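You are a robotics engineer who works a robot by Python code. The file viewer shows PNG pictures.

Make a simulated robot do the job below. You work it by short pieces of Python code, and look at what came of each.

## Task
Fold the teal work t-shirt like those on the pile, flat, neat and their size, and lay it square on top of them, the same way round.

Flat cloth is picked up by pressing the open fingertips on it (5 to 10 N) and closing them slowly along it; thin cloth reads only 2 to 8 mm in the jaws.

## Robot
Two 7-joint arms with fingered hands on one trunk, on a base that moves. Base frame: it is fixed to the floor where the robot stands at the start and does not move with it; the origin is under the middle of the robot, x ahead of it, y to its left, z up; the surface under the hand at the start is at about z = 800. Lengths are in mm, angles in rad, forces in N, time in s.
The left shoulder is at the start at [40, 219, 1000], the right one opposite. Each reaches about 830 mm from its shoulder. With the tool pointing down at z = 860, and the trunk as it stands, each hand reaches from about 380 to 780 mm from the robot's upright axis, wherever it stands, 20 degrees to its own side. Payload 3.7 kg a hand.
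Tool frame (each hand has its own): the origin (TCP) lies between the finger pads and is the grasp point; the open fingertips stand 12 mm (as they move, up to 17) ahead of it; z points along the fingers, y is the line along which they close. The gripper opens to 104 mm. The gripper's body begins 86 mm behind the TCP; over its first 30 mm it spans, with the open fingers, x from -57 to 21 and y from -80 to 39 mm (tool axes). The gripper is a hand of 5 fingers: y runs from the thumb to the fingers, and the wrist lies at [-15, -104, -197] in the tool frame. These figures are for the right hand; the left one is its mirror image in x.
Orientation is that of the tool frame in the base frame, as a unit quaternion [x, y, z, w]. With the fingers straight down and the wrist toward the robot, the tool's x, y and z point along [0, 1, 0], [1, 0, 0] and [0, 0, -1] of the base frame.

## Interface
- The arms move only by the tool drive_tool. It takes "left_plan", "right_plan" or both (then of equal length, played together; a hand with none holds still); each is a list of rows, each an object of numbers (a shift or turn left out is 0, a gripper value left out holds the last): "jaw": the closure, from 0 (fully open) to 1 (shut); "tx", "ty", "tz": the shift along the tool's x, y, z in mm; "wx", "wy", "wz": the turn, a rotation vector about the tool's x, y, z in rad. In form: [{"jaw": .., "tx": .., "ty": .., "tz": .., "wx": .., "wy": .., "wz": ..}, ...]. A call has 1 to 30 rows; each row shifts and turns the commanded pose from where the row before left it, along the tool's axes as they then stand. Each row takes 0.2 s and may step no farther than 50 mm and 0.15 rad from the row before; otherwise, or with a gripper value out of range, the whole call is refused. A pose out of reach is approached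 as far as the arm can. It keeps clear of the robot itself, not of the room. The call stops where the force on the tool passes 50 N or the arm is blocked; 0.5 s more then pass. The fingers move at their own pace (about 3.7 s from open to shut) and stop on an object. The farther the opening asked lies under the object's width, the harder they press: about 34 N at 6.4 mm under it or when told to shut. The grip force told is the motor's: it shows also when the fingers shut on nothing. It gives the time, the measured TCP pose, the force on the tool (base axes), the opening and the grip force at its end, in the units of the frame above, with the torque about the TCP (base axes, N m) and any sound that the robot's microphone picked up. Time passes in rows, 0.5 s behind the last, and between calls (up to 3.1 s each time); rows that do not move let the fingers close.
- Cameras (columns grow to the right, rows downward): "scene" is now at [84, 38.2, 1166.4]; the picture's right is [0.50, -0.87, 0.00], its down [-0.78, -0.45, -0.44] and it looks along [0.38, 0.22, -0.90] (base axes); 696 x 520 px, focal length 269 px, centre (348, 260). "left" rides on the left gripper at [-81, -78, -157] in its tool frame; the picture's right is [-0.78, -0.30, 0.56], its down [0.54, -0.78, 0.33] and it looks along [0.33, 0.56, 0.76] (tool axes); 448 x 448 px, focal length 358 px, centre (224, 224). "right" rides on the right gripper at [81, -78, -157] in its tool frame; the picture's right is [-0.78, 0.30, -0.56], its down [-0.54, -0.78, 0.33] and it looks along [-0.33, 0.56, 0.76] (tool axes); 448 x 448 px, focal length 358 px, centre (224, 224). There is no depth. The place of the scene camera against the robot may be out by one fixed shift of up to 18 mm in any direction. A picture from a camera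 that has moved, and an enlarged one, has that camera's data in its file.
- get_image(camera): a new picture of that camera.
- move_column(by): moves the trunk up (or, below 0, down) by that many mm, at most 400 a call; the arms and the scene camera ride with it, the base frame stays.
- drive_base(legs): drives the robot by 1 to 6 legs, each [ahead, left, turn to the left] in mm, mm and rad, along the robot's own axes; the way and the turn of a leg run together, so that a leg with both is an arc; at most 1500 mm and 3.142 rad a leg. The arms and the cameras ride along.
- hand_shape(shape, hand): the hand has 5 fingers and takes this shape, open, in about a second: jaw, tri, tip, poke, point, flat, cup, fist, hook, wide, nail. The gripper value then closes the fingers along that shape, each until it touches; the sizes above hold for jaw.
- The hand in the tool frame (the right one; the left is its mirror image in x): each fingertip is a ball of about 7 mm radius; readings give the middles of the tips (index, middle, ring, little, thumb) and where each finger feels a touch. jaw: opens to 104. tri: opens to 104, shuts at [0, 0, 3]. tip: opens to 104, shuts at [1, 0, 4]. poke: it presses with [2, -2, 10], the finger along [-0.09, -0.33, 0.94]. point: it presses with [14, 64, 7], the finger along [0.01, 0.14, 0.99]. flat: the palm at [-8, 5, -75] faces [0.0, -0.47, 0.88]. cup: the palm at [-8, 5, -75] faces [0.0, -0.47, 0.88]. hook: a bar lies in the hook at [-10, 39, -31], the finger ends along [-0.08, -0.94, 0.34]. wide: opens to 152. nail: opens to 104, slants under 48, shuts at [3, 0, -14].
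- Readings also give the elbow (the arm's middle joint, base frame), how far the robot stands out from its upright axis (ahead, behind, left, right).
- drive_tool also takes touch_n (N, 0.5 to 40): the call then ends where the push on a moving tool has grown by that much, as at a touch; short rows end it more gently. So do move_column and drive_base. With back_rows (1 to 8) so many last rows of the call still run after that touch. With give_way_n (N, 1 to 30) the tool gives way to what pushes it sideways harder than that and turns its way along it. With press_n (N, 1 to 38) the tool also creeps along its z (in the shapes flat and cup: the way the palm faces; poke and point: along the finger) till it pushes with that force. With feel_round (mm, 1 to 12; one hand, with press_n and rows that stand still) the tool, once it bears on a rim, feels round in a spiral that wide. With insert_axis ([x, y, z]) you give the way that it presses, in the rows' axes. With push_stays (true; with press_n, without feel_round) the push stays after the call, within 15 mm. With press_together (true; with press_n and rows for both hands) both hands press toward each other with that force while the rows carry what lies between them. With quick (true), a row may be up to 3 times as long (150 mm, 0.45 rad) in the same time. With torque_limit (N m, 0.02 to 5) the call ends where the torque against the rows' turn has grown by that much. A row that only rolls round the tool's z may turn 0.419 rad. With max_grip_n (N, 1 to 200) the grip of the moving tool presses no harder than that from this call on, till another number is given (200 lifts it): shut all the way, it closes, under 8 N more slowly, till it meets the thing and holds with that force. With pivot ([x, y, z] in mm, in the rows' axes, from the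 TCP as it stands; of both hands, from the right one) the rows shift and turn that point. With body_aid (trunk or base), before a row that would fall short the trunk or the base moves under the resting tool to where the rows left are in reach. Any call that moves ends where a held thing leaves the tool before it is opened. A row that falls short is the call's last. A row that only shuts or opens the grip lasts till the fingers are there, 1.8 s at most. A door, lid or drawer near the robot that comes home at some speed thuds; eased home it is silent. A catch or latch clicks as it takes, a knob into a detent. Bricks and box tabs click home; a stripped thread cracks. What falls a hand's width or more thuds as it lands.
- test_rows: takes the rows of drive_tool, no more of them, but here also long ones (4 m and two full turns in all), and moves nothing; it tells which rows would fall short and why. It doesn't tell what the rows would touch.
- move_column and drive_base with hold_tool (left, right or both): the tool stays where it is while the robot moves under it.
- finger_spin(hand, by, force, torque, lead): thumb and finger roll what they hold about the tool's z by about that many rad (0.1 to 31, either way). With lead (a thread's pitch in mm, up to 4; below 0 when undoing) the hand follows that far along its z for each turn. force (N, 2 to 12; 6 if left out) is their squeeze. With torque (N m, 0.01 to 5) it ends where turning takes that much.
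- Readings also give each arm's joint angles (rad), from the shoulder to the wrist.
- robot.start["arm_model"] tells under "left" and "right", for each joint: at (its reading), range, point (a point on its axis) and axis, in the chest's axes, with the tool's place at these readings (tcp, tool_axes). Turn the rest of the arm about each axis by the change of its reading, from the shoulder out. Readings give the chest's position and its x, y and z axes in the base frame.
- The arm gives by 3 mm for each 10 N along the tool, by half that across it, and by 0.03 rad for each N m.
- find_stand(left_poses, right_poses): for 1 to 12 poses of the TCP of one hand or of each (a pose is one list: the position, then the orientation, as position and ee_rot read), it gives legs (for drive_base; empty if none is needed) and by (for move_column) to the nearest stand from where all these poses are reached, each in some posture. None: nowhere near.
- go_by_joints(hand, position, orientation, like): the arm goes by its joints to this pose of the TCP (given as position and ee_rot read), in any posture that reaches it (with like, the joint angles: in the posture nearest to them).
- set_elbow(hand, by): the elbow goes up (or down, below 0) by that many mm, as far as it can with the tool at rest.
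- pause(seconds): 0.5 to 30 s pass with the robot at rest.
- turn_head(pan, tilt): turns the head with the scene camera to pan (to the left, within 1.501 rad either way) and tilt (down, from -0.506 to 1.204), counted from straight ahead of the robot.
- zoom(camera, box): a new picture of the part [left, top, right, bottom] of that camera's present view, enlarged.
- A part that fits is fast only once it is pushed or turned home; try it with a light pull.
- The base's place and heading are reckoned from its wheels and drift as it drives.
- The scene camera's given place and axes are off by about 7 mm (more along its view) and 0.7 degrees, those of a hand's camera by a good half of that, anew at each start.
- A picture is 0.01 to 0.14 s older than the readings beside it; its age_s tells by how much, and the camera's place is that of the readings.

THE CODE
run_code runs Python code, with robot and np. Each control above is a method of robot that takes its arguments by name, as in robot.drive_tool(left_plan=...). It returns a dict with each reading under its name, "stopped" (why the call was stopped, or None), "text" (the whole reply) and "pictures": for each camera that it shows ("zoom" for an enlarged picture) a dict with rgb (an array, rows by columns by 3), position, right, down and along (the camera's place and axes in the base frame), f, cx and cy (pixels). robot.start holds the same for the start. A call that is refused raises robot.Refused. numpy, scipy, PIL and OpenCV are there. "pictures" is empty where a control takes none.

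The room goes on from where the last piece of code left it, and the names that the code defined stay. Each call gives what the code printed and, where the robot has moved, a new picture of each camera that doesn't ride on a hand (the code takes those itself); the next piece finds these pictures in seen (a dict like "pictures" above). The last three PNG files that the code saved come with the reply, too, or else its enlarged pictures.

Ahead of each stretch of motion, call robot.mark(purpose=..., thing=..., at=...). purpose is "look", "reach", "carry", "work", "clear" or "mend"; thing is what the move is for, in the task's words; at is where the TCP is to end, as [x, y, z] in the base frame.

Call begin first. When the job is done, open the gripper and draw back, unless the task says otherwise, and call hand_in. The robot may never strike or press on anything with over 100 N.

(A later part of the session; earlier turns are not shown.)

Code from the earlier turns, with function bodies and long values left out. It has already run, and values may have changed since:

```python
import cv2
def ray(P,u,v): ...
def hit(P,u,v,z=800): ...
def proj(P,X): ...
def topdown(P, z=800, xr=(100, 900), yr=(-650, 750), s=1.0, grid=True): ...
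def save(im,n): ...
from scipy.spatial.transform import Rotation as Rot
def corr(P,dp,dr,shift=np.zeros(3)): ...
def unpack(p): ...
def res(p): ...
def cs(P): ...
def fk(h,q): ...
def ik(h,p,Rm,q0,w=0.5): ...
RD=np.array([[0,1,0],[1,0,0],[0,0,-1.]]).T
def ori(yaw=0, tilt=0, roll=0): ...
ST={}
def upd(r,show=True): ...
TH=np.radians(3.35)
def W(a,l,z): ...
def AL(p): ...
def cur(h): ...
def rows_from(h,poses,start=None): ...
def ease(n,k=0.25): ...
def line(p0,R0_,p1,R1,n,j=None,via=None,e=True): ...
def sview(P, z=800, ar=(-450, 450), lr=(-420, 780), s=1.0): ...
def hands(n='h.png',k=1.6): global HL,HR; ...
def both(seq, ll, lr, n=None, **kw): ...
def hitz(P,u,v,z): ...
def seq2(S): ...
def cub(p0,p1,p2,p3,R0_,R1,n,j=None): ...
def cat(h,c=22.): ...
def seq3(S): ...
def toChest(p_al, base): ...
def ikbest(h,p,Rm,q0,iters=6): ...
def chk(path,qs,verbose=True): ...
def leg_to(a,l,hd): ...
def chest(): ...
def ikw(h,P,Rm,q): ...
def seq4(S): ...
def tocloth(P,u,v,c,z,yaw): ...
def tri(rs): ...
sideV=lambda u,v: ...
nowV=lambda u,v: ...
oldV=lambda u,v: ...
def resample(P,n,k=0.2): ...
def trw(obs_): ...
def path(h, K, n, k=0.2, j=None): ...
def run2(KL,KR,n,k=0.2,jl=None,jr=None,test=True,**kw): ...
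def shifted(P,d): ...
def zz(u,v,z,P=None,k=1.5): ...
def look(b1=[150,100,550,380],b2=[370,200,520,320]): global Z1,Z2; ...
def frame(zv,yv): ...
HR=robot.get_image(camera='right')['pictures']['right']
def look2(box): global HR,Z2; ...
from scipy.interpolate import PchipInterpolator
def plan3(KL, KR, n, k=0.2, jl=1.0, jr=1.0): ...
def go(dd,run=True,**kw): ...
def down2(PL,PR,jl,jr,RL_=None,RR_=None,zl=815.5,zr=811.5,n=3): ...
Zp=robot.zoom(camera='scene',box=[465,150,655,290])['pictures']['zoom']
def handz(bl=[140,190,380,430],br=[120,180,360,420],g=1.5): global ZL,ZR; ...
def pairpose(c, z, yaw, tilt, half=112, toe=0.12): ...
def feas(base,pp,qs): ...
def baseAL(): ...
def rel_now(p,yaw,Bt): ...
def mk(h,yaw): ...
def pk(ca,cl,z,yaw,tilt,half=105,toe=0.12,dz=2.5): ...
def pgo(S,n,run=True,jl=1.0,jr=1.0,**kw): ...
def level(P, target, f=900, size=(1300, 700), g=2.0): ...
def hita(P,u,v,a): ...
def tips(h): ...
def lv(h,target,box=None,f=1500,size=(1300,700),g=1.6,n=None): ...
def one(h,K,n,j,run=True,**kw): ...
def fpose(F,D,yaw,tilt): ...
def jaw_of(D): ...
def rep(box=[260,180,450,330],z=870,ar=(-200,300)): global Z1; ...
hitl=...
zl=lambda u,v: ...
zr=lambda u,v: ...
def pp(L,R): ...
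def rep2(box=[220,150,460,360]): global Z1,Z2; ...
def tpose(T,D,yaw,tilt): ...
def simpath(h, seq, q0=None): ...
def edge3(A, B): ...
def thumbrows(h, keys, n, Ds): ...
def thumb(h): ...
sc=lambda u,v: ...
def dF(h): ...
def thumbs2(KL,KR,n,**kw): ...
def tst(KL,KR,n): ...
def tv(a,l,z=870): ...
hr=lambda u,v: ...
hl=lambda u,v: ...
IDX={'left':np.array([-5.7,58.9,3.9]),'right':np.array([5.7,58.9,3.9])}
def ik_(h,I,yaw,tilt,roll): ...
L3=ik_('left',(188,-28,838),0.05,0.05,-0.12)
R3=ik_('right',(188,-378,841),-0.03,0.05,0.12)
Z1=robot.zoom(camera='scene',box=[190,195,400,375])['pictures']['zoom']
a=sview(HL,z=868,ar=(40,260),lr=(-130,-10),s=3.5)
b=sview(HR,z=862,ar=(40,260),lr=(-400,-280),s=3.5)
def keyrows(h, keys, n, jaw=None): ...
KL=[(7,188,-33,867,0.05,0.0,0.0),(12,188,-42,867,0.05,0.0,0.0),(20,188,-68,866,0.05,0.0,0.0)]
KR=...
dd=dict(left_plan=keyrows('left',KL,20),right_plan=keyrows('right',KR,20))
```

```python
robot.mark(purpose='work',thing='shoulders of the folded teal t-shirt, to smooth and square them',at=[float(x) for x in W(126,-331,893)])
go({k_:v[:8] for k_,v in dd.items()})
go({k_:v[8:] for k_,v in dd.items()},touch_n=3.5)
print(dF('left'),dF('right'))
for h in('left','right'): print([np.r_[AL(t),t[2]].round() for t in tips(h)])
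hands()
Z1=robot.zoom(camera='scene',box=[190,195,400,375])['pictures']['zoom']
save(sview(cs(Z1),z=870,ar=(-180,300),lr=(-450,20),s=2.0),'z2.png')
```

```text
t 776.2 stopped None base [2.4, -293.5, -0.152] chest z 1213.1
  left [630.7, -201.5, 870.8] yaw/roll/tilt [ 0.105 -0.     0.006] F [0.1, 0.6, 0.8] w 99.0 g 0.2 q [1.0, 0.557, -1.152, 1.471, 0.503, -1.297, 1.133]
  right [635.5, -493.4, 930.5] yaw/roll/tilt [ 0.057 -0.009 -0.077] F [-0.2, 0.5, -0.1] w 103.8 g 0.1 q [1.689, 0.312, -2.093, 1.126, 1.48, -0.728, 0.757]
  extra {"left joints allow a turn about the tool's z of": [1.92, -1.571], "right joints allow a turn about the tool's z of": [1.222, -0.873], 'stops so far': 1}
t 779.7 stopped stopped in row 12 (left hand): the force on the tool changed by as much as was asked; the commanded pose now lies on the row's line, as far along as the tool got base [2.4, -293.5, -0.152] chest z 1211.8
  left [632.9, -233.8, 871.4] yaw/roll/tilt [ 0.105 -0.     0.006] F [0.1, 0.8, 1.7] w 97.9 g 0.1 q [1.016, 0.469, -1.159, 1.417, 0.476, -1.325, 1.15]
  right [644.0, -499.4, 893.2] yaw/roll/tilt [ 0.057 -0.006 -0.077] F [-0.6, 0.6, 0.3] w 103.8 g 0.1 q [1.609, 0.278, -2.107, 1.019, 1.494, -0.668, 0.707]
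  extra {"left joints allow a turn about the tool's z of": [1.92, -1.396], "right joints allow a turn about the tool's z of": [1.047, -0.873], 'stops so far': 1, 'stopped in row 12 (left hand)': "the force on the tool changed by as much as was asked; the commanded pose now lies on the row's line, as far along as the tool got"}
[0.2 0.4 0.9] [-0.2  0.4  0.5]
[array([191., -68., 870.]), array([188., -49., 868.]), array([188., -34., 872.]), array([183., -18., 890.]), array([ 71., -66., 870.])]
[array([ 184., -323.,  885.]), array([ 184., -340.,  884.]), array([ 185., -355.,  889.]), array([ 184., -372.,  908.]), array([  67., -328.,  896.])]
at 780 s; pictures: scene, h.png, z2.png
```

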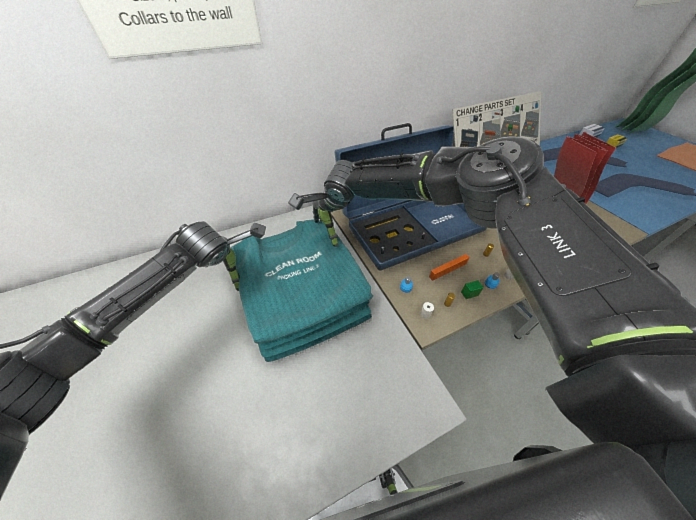

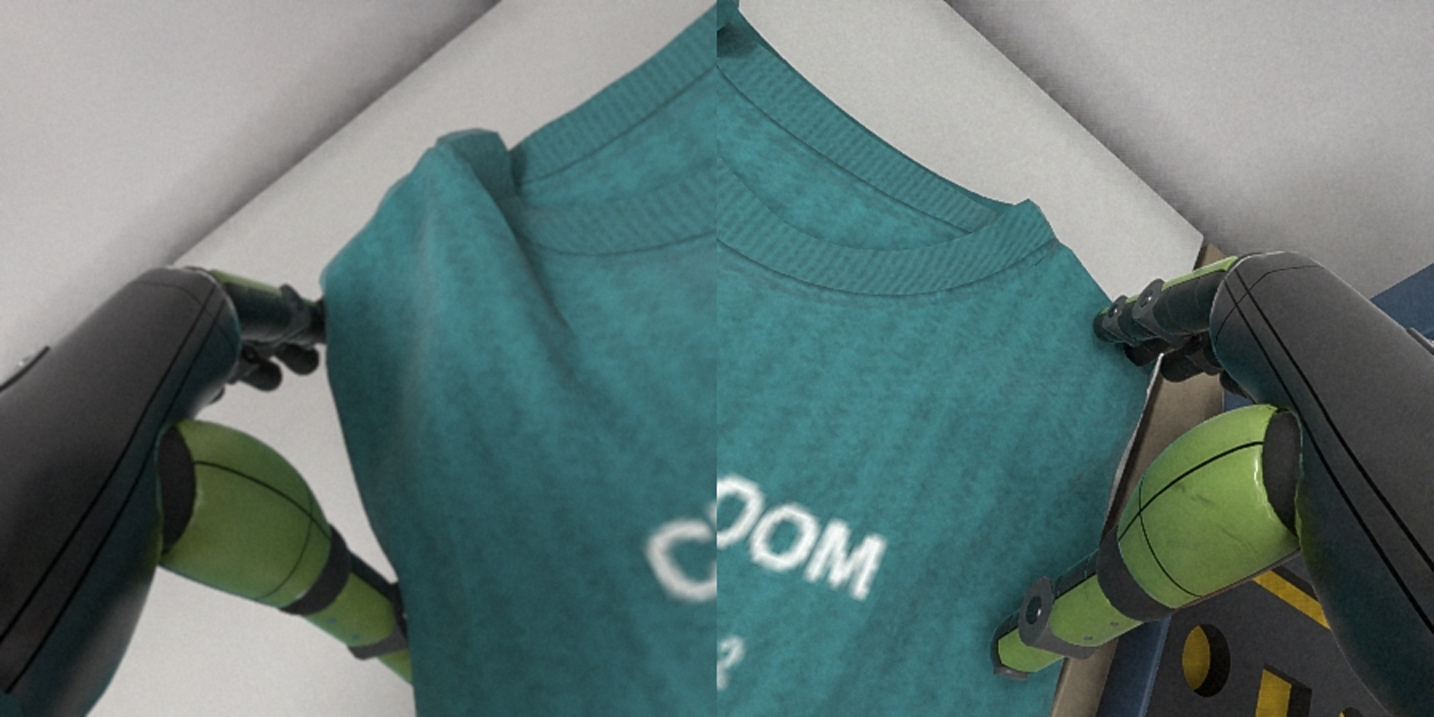

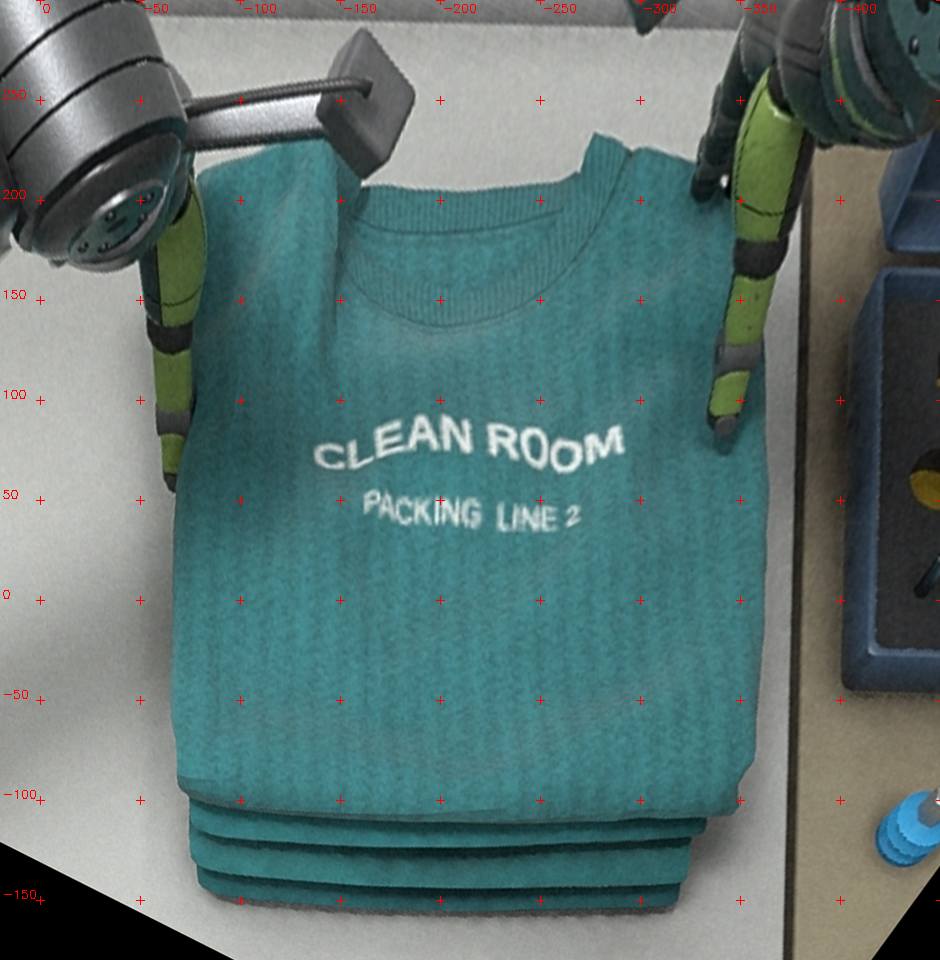

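```python
KL=[(5,188,-36,874,0.05,0.0,0.0),(9,170,-22,915,0.0,0.1,0.0)]
KR=[(4,186,-329,912,0.0,-0.05,0.0),(9,165,-345,945,0.03,0.15,0.0)]
go(dict(left_plan=keyrows('left',KL,9),right_plan=keyrows('right',KR,9)))
HLa,HRa=HL,HR
hands()
Z1=robot.zoom(camera='scene',box=[190,195,400,375])['pictures']['zoom']
save(cv2.resize(Z1['rgb'],None,fx=1.7,fy=1.7,interpolation=cv2.INTER_CUBIC),'z.png')
save(sview(cs(Z1),z=870,ar=(-180,300),lr=(-450,20),s=2.0),'z2.png')
```

```text
t 782.5 stopped None base [2.4, -293.5, -0.152] chest z 1210.9
  left [610.8, -188.4, 911.9] yaw/roll/tilt [ 0.062 -0.     0.099] F [-0.2, 1.0, 1.0] w 98.1 g 0.1 q [0.983, 0.67, -1.114, 1.703, 0.457, -1.358, 1.15]
  right [626.0, -524.5, 940.4] yaw/roll/tilt [0.084 0.002 0.15 ] F [-0.6, 0.0, -0.2] w 103.8 g 0.0 q [1.709, 0.52, -2.1, 1.414, 0.981, -0.581, 1.138]
  extra {"left joints allow a turn about the tool's z of": [2.443, -2.094], "right joints allow a turn about the tool's z of": [1.92, -0.175], 'stops so far': 1}
at 782 s; pictures: scene, h.png, z.png, z2.png
```

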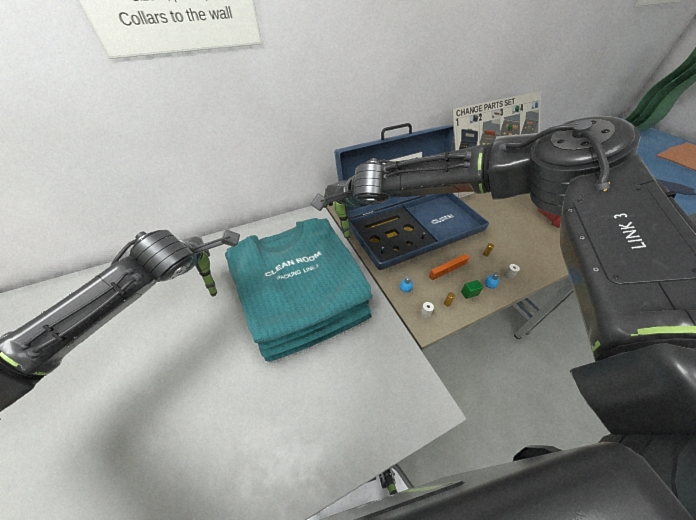

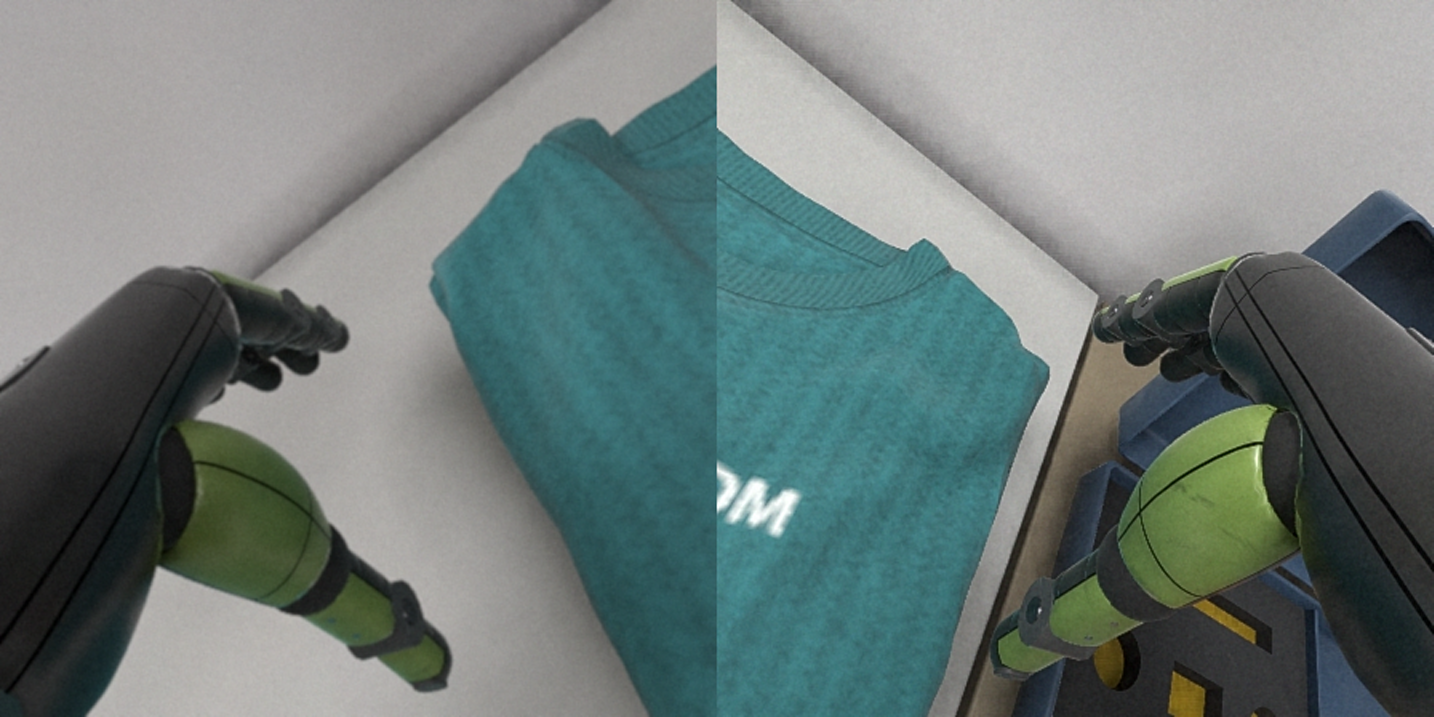

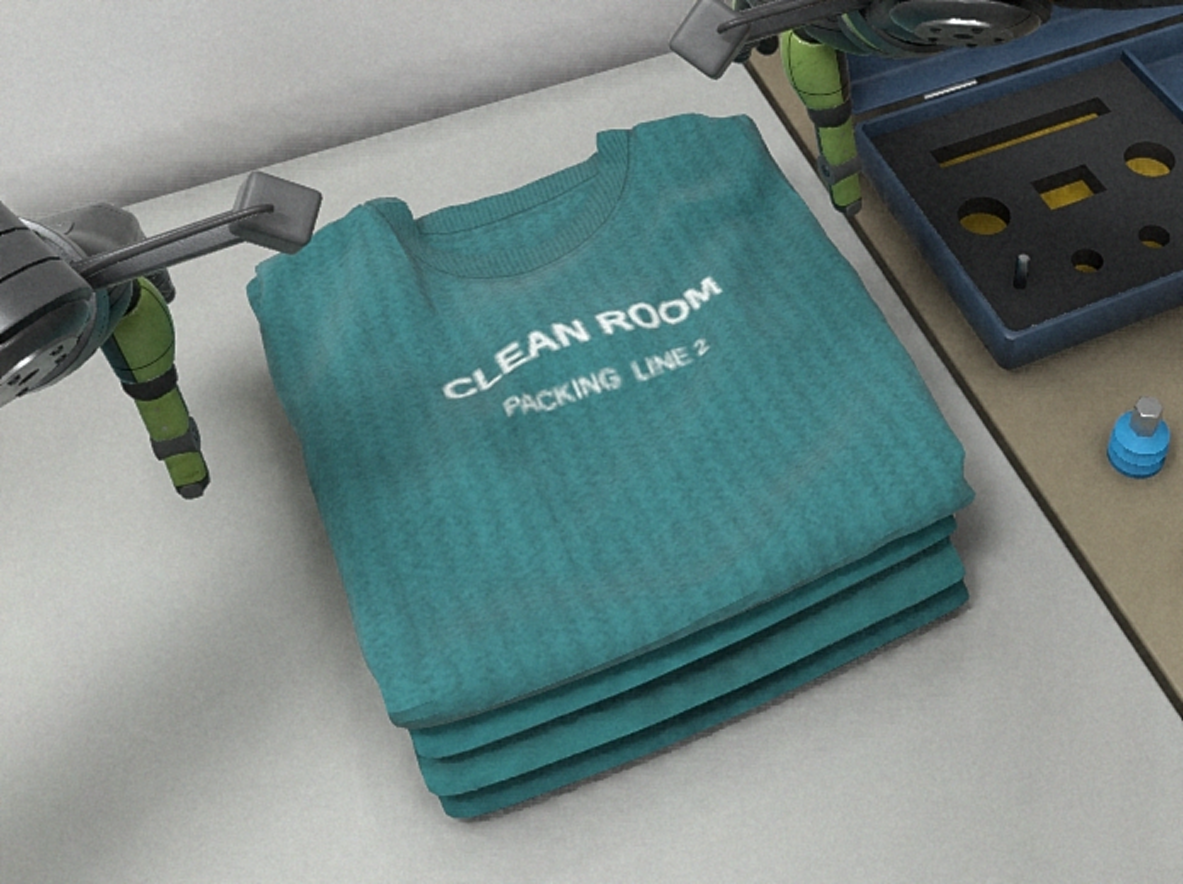

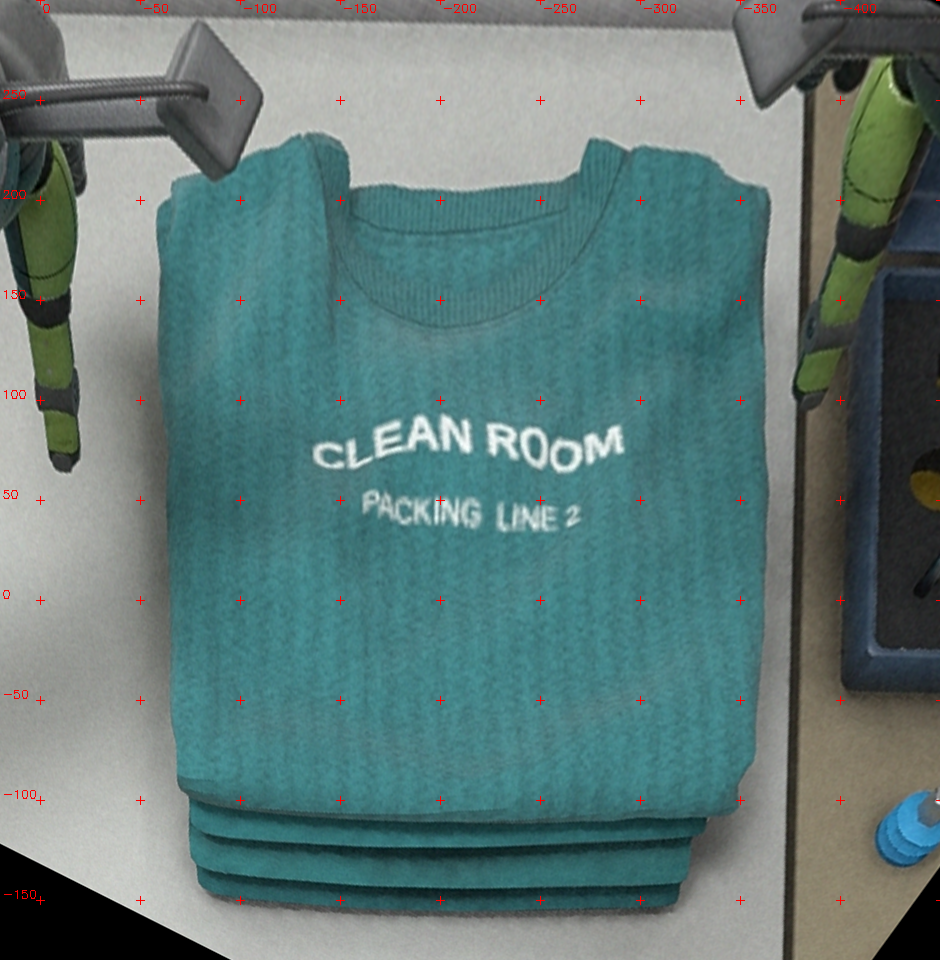

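```python
HLb,HRb=HL,HR
robot.mark(purpose='work',thing='left shoulder of the folded teal t-shirt, to smooth it',at=[float(x) for x in W(120,-125,892)])
KL=[(3,172,-55,930,0.0,0.04,0.0),(7,178,-120,932,0.0,-0.08,0.0)]
KR=[(7,120,-375,965,0.1,0.45,0.0)]
go(dict(left_plan=keyrows('left',KL,7),right_plan=keyrows('right',KR,7)))
hands()
ims=[sview(P,z=890,ar=(80,260),lr=(-200,-30),s=3.5) for P in (HLb,HL)]
save(np.hstack(ims),'a.png')
print([np.r_[AL(P['position']),P['position'][2]].round() for P in (HLb,HL,HR)])
```

```text
t 785.0 stopped None base [2.4, -293.5, -0.152] chest z 1211.5
  left [625.9, -285.9, 939.8] yaw/roll/tilt [ 0.054  0.001 -0.081] F [0.0, 0.6, 0.9] w 98.1 g 0.0 q [1.155, 0.349, -1.112, 1.367, 0.62, -1.492, 1.056]
  right [589.7, -559.1, 943.4] yaw/roll/tilt [ 0.162 -0.002  0.449] F [-0.7, 0.3, -0.2] w 103.8 g 0.1 q [1.464, 0.846, -1.862, 1.714, 0.202, -0.55, 1.478]
  extra {"left joints allow a turn about the tool's z of": [1.745, -1.222], "right joints allow a turn about the tool's z of": [2.793, -5.76], 'stops so far': 1}
[array([  18.,  -98., 1062.]), array([  54., -195., 1104.]), array([ -79., -317., 1052.])]
at 785 s; pictures: scene, h.png, a.png
```

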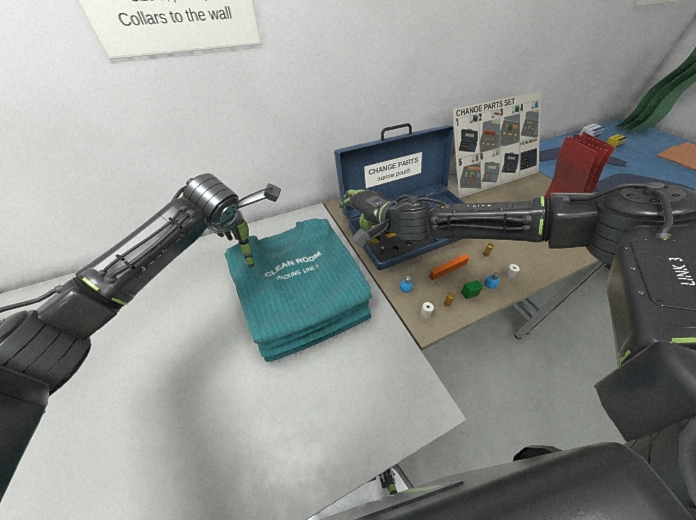

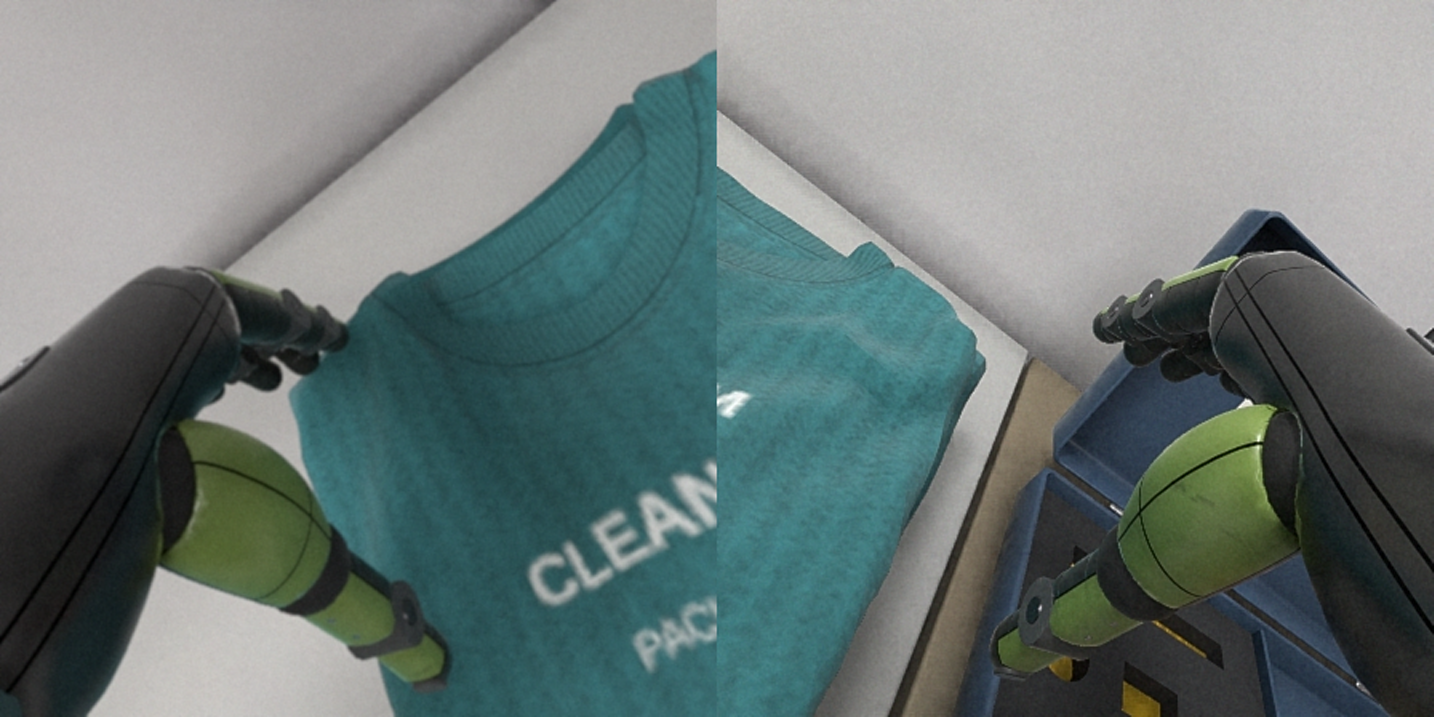

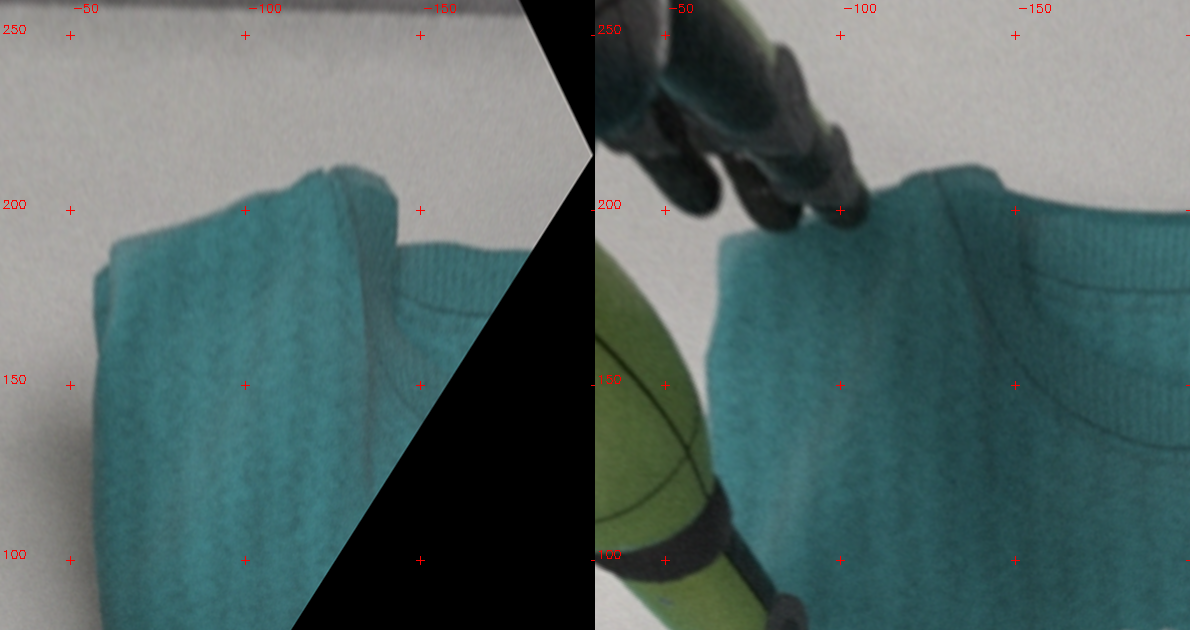

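```python
KL=[(5,178,-118,892,0.0,-0.1,0.0),(9,182,-129,884,0.0,-0.1,0.0),(10,182,-130,886,0.0,-0.1,0.0),(14,178,-130,935,0.0,-0.05,0.0)]
go(dict(left_plan=keyrows('left',KL,14)),touch_n=6)
hands()
Z1=robot.zoom(camera='scene',box=[190,195,400,375])['pictures']['zoom']
save(sview(cs(Z1),z=870,ar=(-180,300),lr=(-450,20),s=2.0),'z2.png')
save(sview(HL,z=890,ar=(80,260),lr=(-200,-30),s=3.5),'a.png')
```

```text
t 789.8 stopped None base [2.4, -293.4, -0.152] chest z 1210.7
  left [626.0, -295.3, 942.2] yaw/roll/tilt [ 0.064  0.002 -0.051] F [-0.1, 0.6, 0.8] w 98.1 g 0.0 q [1.162, 0.33, -1.129, 1.374, 0.59, -1.496, 1.093]
  right [589.6, -559.2, 943.3] yaw/roll/tilt [ 0.162 -0.002  0.449] F [-0.8, 0.5, -0.2] w 103.8 g 0.1 q [1.468, 0.848, -1.862, 1.716, 0.206, -0.552, 1.477]
  extra {"left joints allow a turn about the tool's z of": [1.745, -1.222], 'stops so far': 1}
at 790 s; pictures: scene, h.png, z2.png, a.png
```

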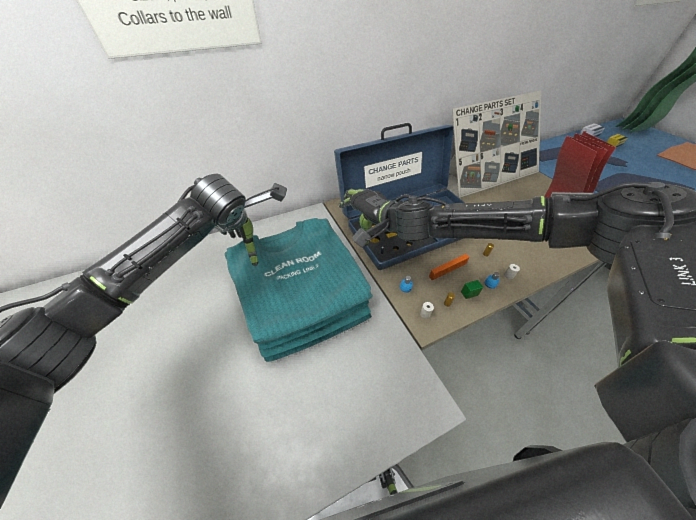

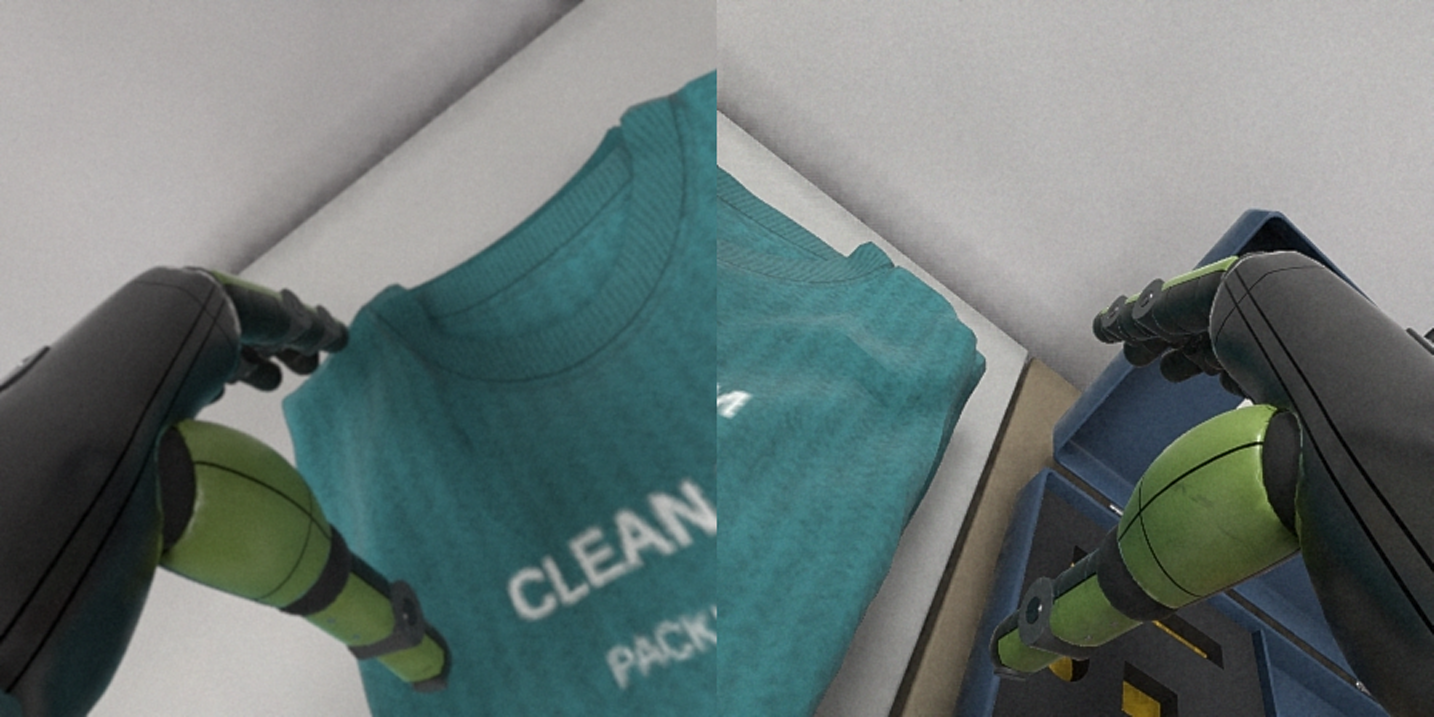

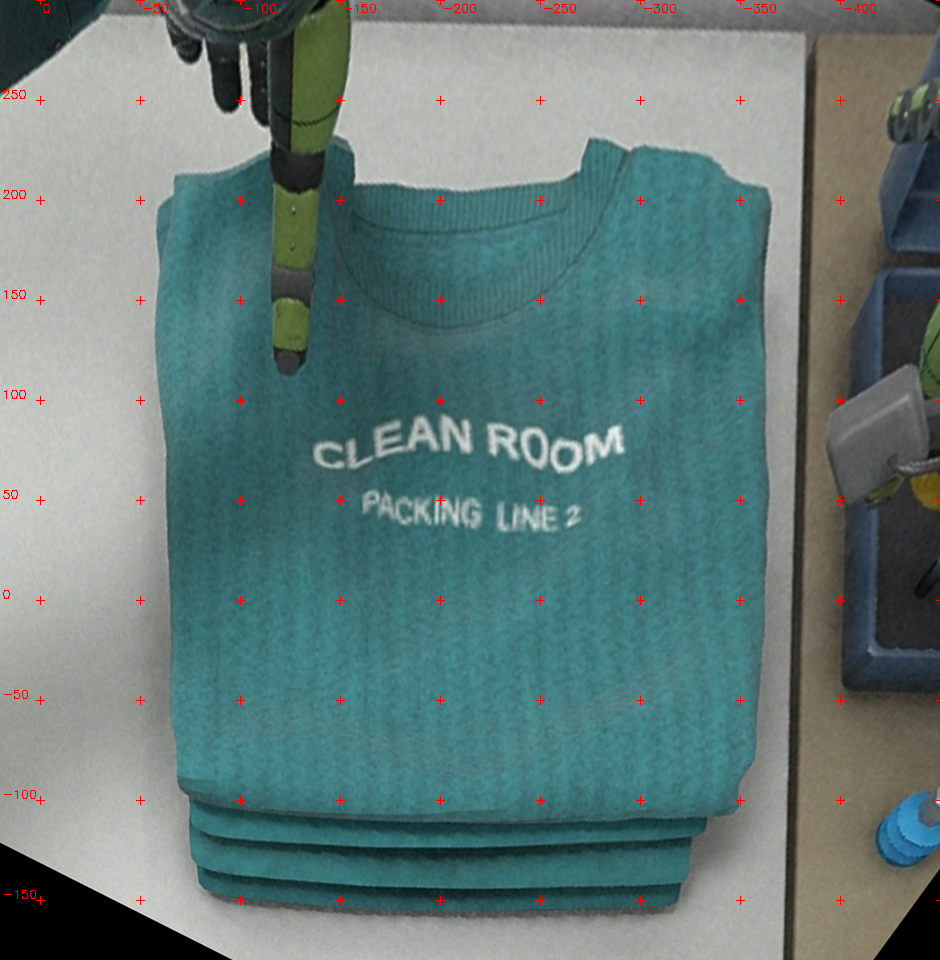

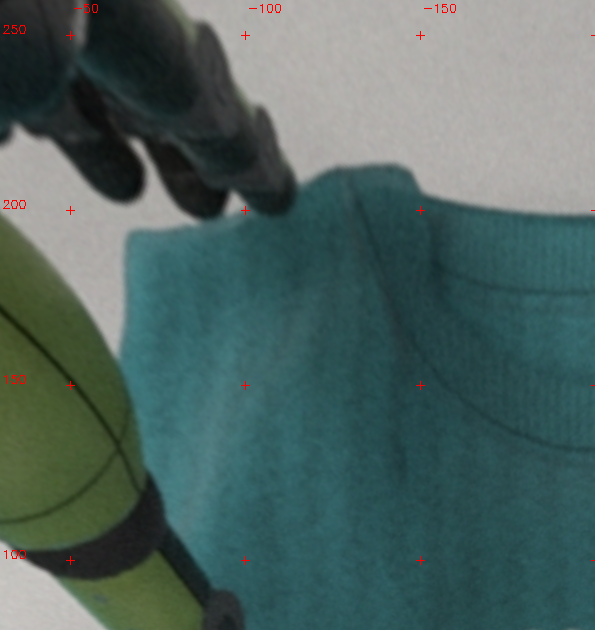

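```python
robot.mark(purpose='clear',thing='folded teal t-shirt on the pile',at=[float(x) for x in W(-110,70,895)])
dd=plan3([(50,-45,965,-0.25,0.3,0),(-50,45,925,-0.6,0.75,0),(-110,70,895,-0.72,0.98,0)],[(20,-388,965,0.12,0.5,0),(-70,-398,990,0.15,0.55,0),(-130,-400,1000,0.15,0.58,0)],15,jl=0.0,jr=0.0)
go(dd)
print(ST['left_elbow'],ST['right_elbow'])
VL=lv('left',W(50,-170,865),box=[208,110,448,350],f=1900,size=(1500,600),g=1.3,n='a.png')
Z1=robot.zoom(camera='scene',box=[190,195,400,375])['pictures']['zoom']
save(cv2.resize(Z1['rgb'],None,fx=1.7,fy=1.7,interpolation=cv2.INTER_CUBIC),'z.png')
hands()
```

```text
t 793.8 stopped None base [2.4, -293.4, -0.152] chest z 1210.9
  left [387.2, -113.2, 895.4] yaw/roll/tilt [-0.666 -0.006  0.979] F [-1.5, 0.3, 1.4] w 98.1 g 0.0 q [-0.021, 1.367, -1.1, 2.066, -1.873, -0.922, 2.686]
  right [393.4, -584.4, 999.4] yaw/roll/tilt [ 0.205 -0.     0.575] F [-0.9, 0.3, -0.4] w 103.8 g 0.1 q [1.363, 1.492, -1.824, 2.428, -0.159, -0.606, 1.564]
  extra {"left joints allow a turn about the tool's z of": [1.047, -1.92], "right joints allow a turn about the tool's z of": [0.349, -0.349], 'stops so far': 1}
[130.8, 219.0, 1130.0] [4.8, -834.1, 1198.0]
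at 794 s; pictures: scene, a.png, z.png, h.png
```

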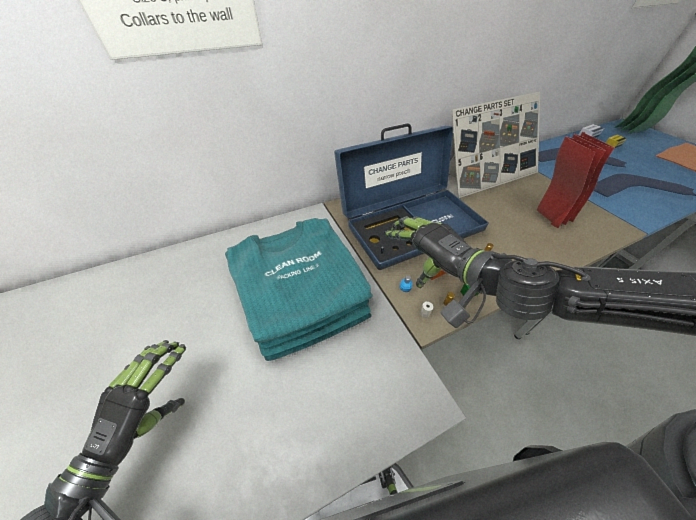

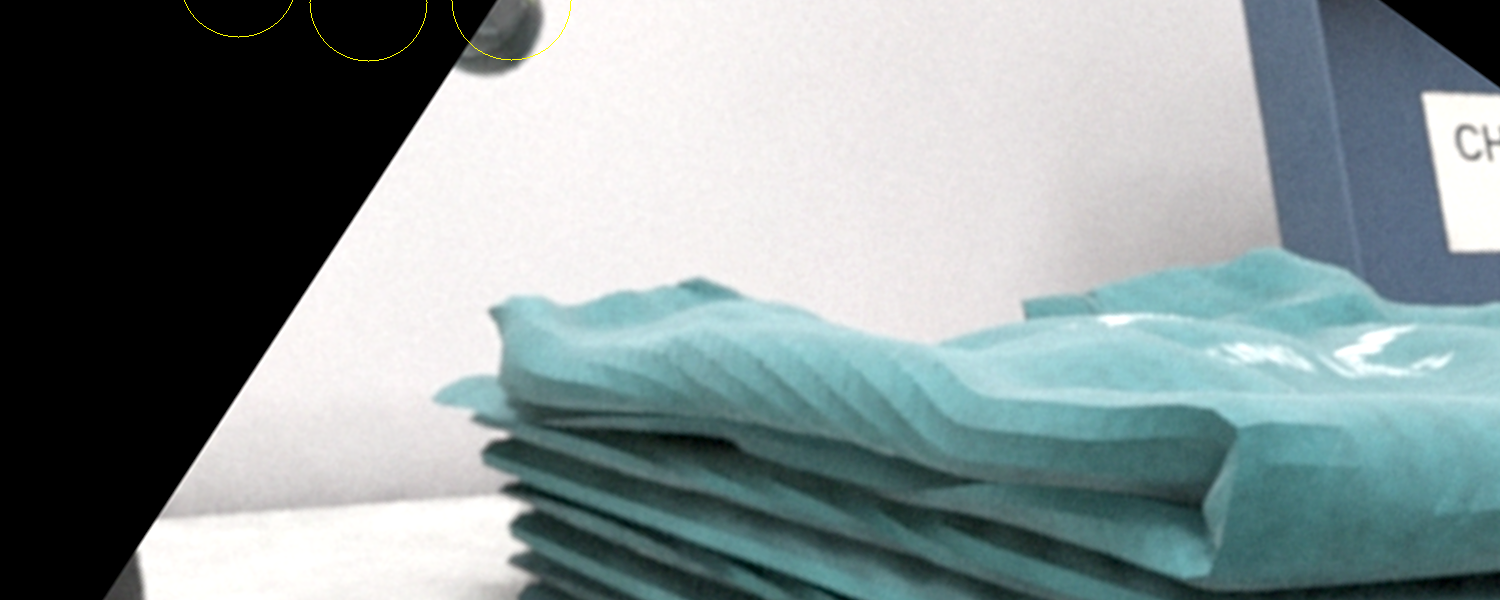

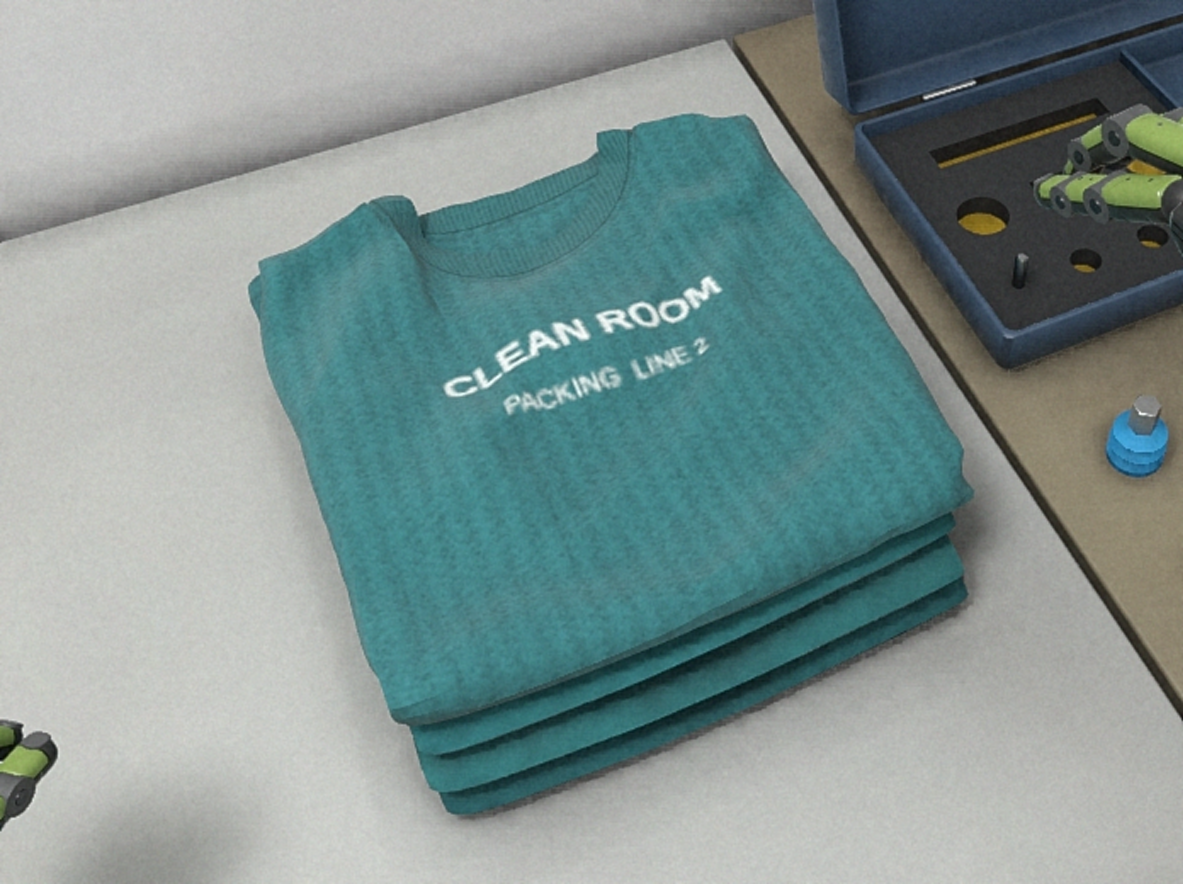

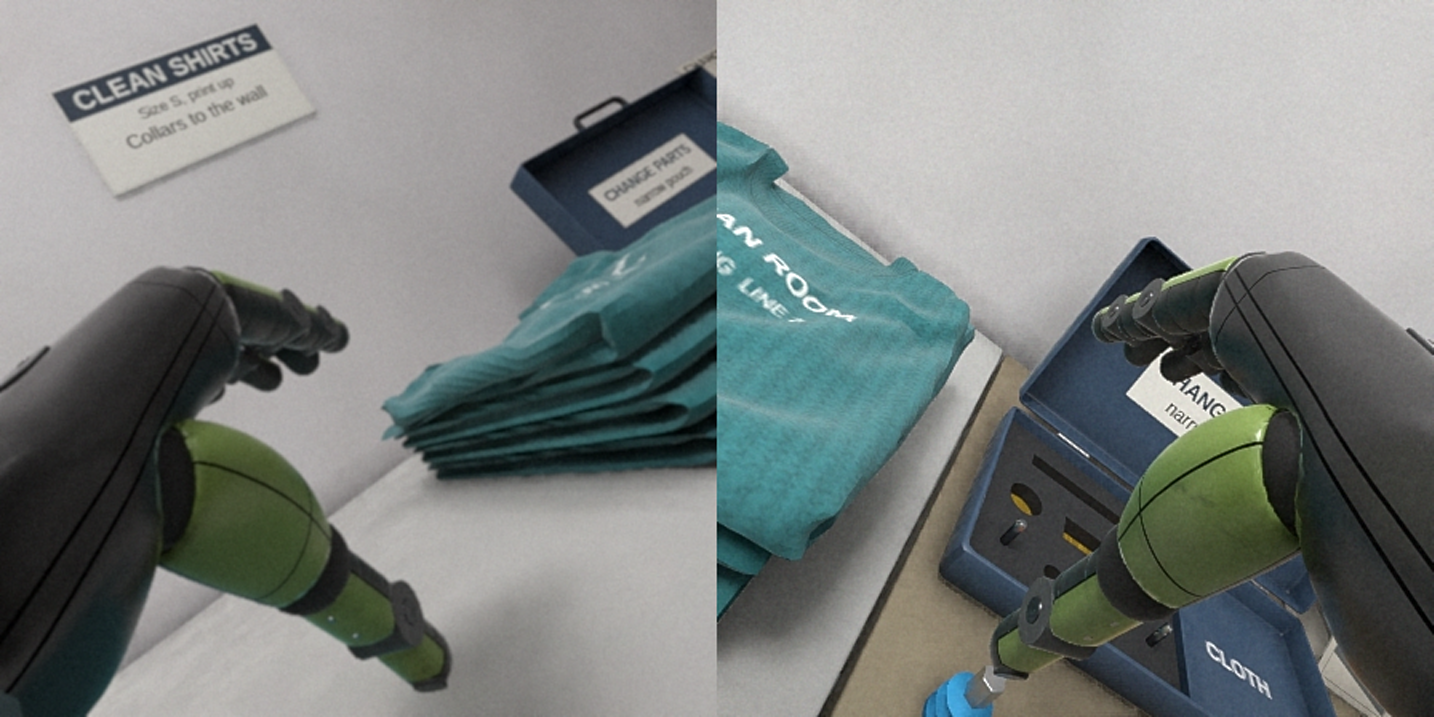

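```python
Pc=cs(Z1); k=1.7; sc=lambda u,v:(Pc,u/k,v/k)
print('hemFL',trw([(VL,435,400),sc(249,285)]))
print('shL',trw([(VL,492,309),sc(261,262)]))
print('neckL',trw([(VL,697,280),sc(380,197)]))
print('neckR',trw([(VL,1023,302),sc(598,132)]))
print('peakR',[hitl(VL,1262,250,l) for l in (-320,-335,-350)])
print('foldL',trw([(VL,1238,430),sc(392,712)]))
print('hemFR',trw([hr(973,331),sc(750,118)]),'foldR',trw([hr(800,558),sc(973,493)]))
for nm,(u,v,z) in dict(botNL=(447,812,811),botNR=(968,600,811),topNL=(420,752,848),topNR=(955,528,848),peg=(1146,405,850)).items(): print(nm,hitz(Pc,u/k,v/k,z))
print('mid hump',hita(VL,1140,315,80),'fold top',hita(VL,1400,395,-70))
Zn=robot.zoom(camera='scene',box=[200,170,460,370])['pictures']['zoom']
A_=sview(cs(Zp),z=848,ar=(-200,300),lr=(-450,-20),s=1.5); B_=sview(cs(Zn),z=872,ar=(-200,300),lr=(-450,-20),s=1.5)
save(np.hstack([A_,B_]),'a.png')
```

```text
hemFL (array([210., -55., 860.]), [4, 4])
shL (array([197., -67., 886.]), [4, 4])
neckL (array([ 212., -138.,  892.]), [4, 4])
neckR (array([ 224., -270.,  881.]), [5, 5])
peakR [array([ 169., -320.,  901.]), array([ 185., -335.,  900.]), array([ 200., -350.,  900.])]
foldL (array([-93., -68., 884.]), [4, 4])
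hemFR (array([ 196., -361.,  873.]), [3, 3]) foldR (array([-103., -349.,  868.]), [0, 0])
botNL [-113.  -73.  811.]
botNR [-126. -337.  811.]
topNL [-100.  -73.  848.]
topNR [-106. -339.  848.]
peg [ -86. -466.  850.]
mid hump [  80. -193.  889.] fold top [ -70. -120.  886.]
at 794 s; pictures: a.png
```

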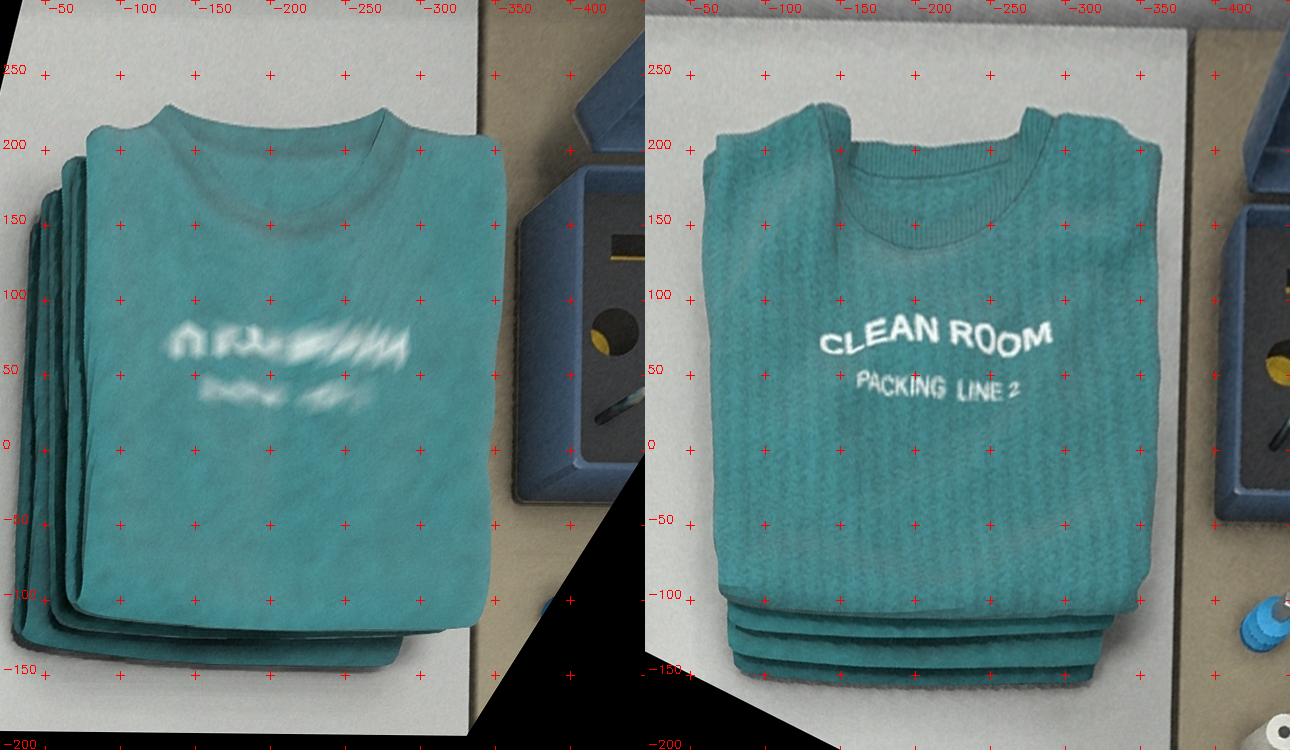

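Request:
hand_in()

```text
Handed in.
```

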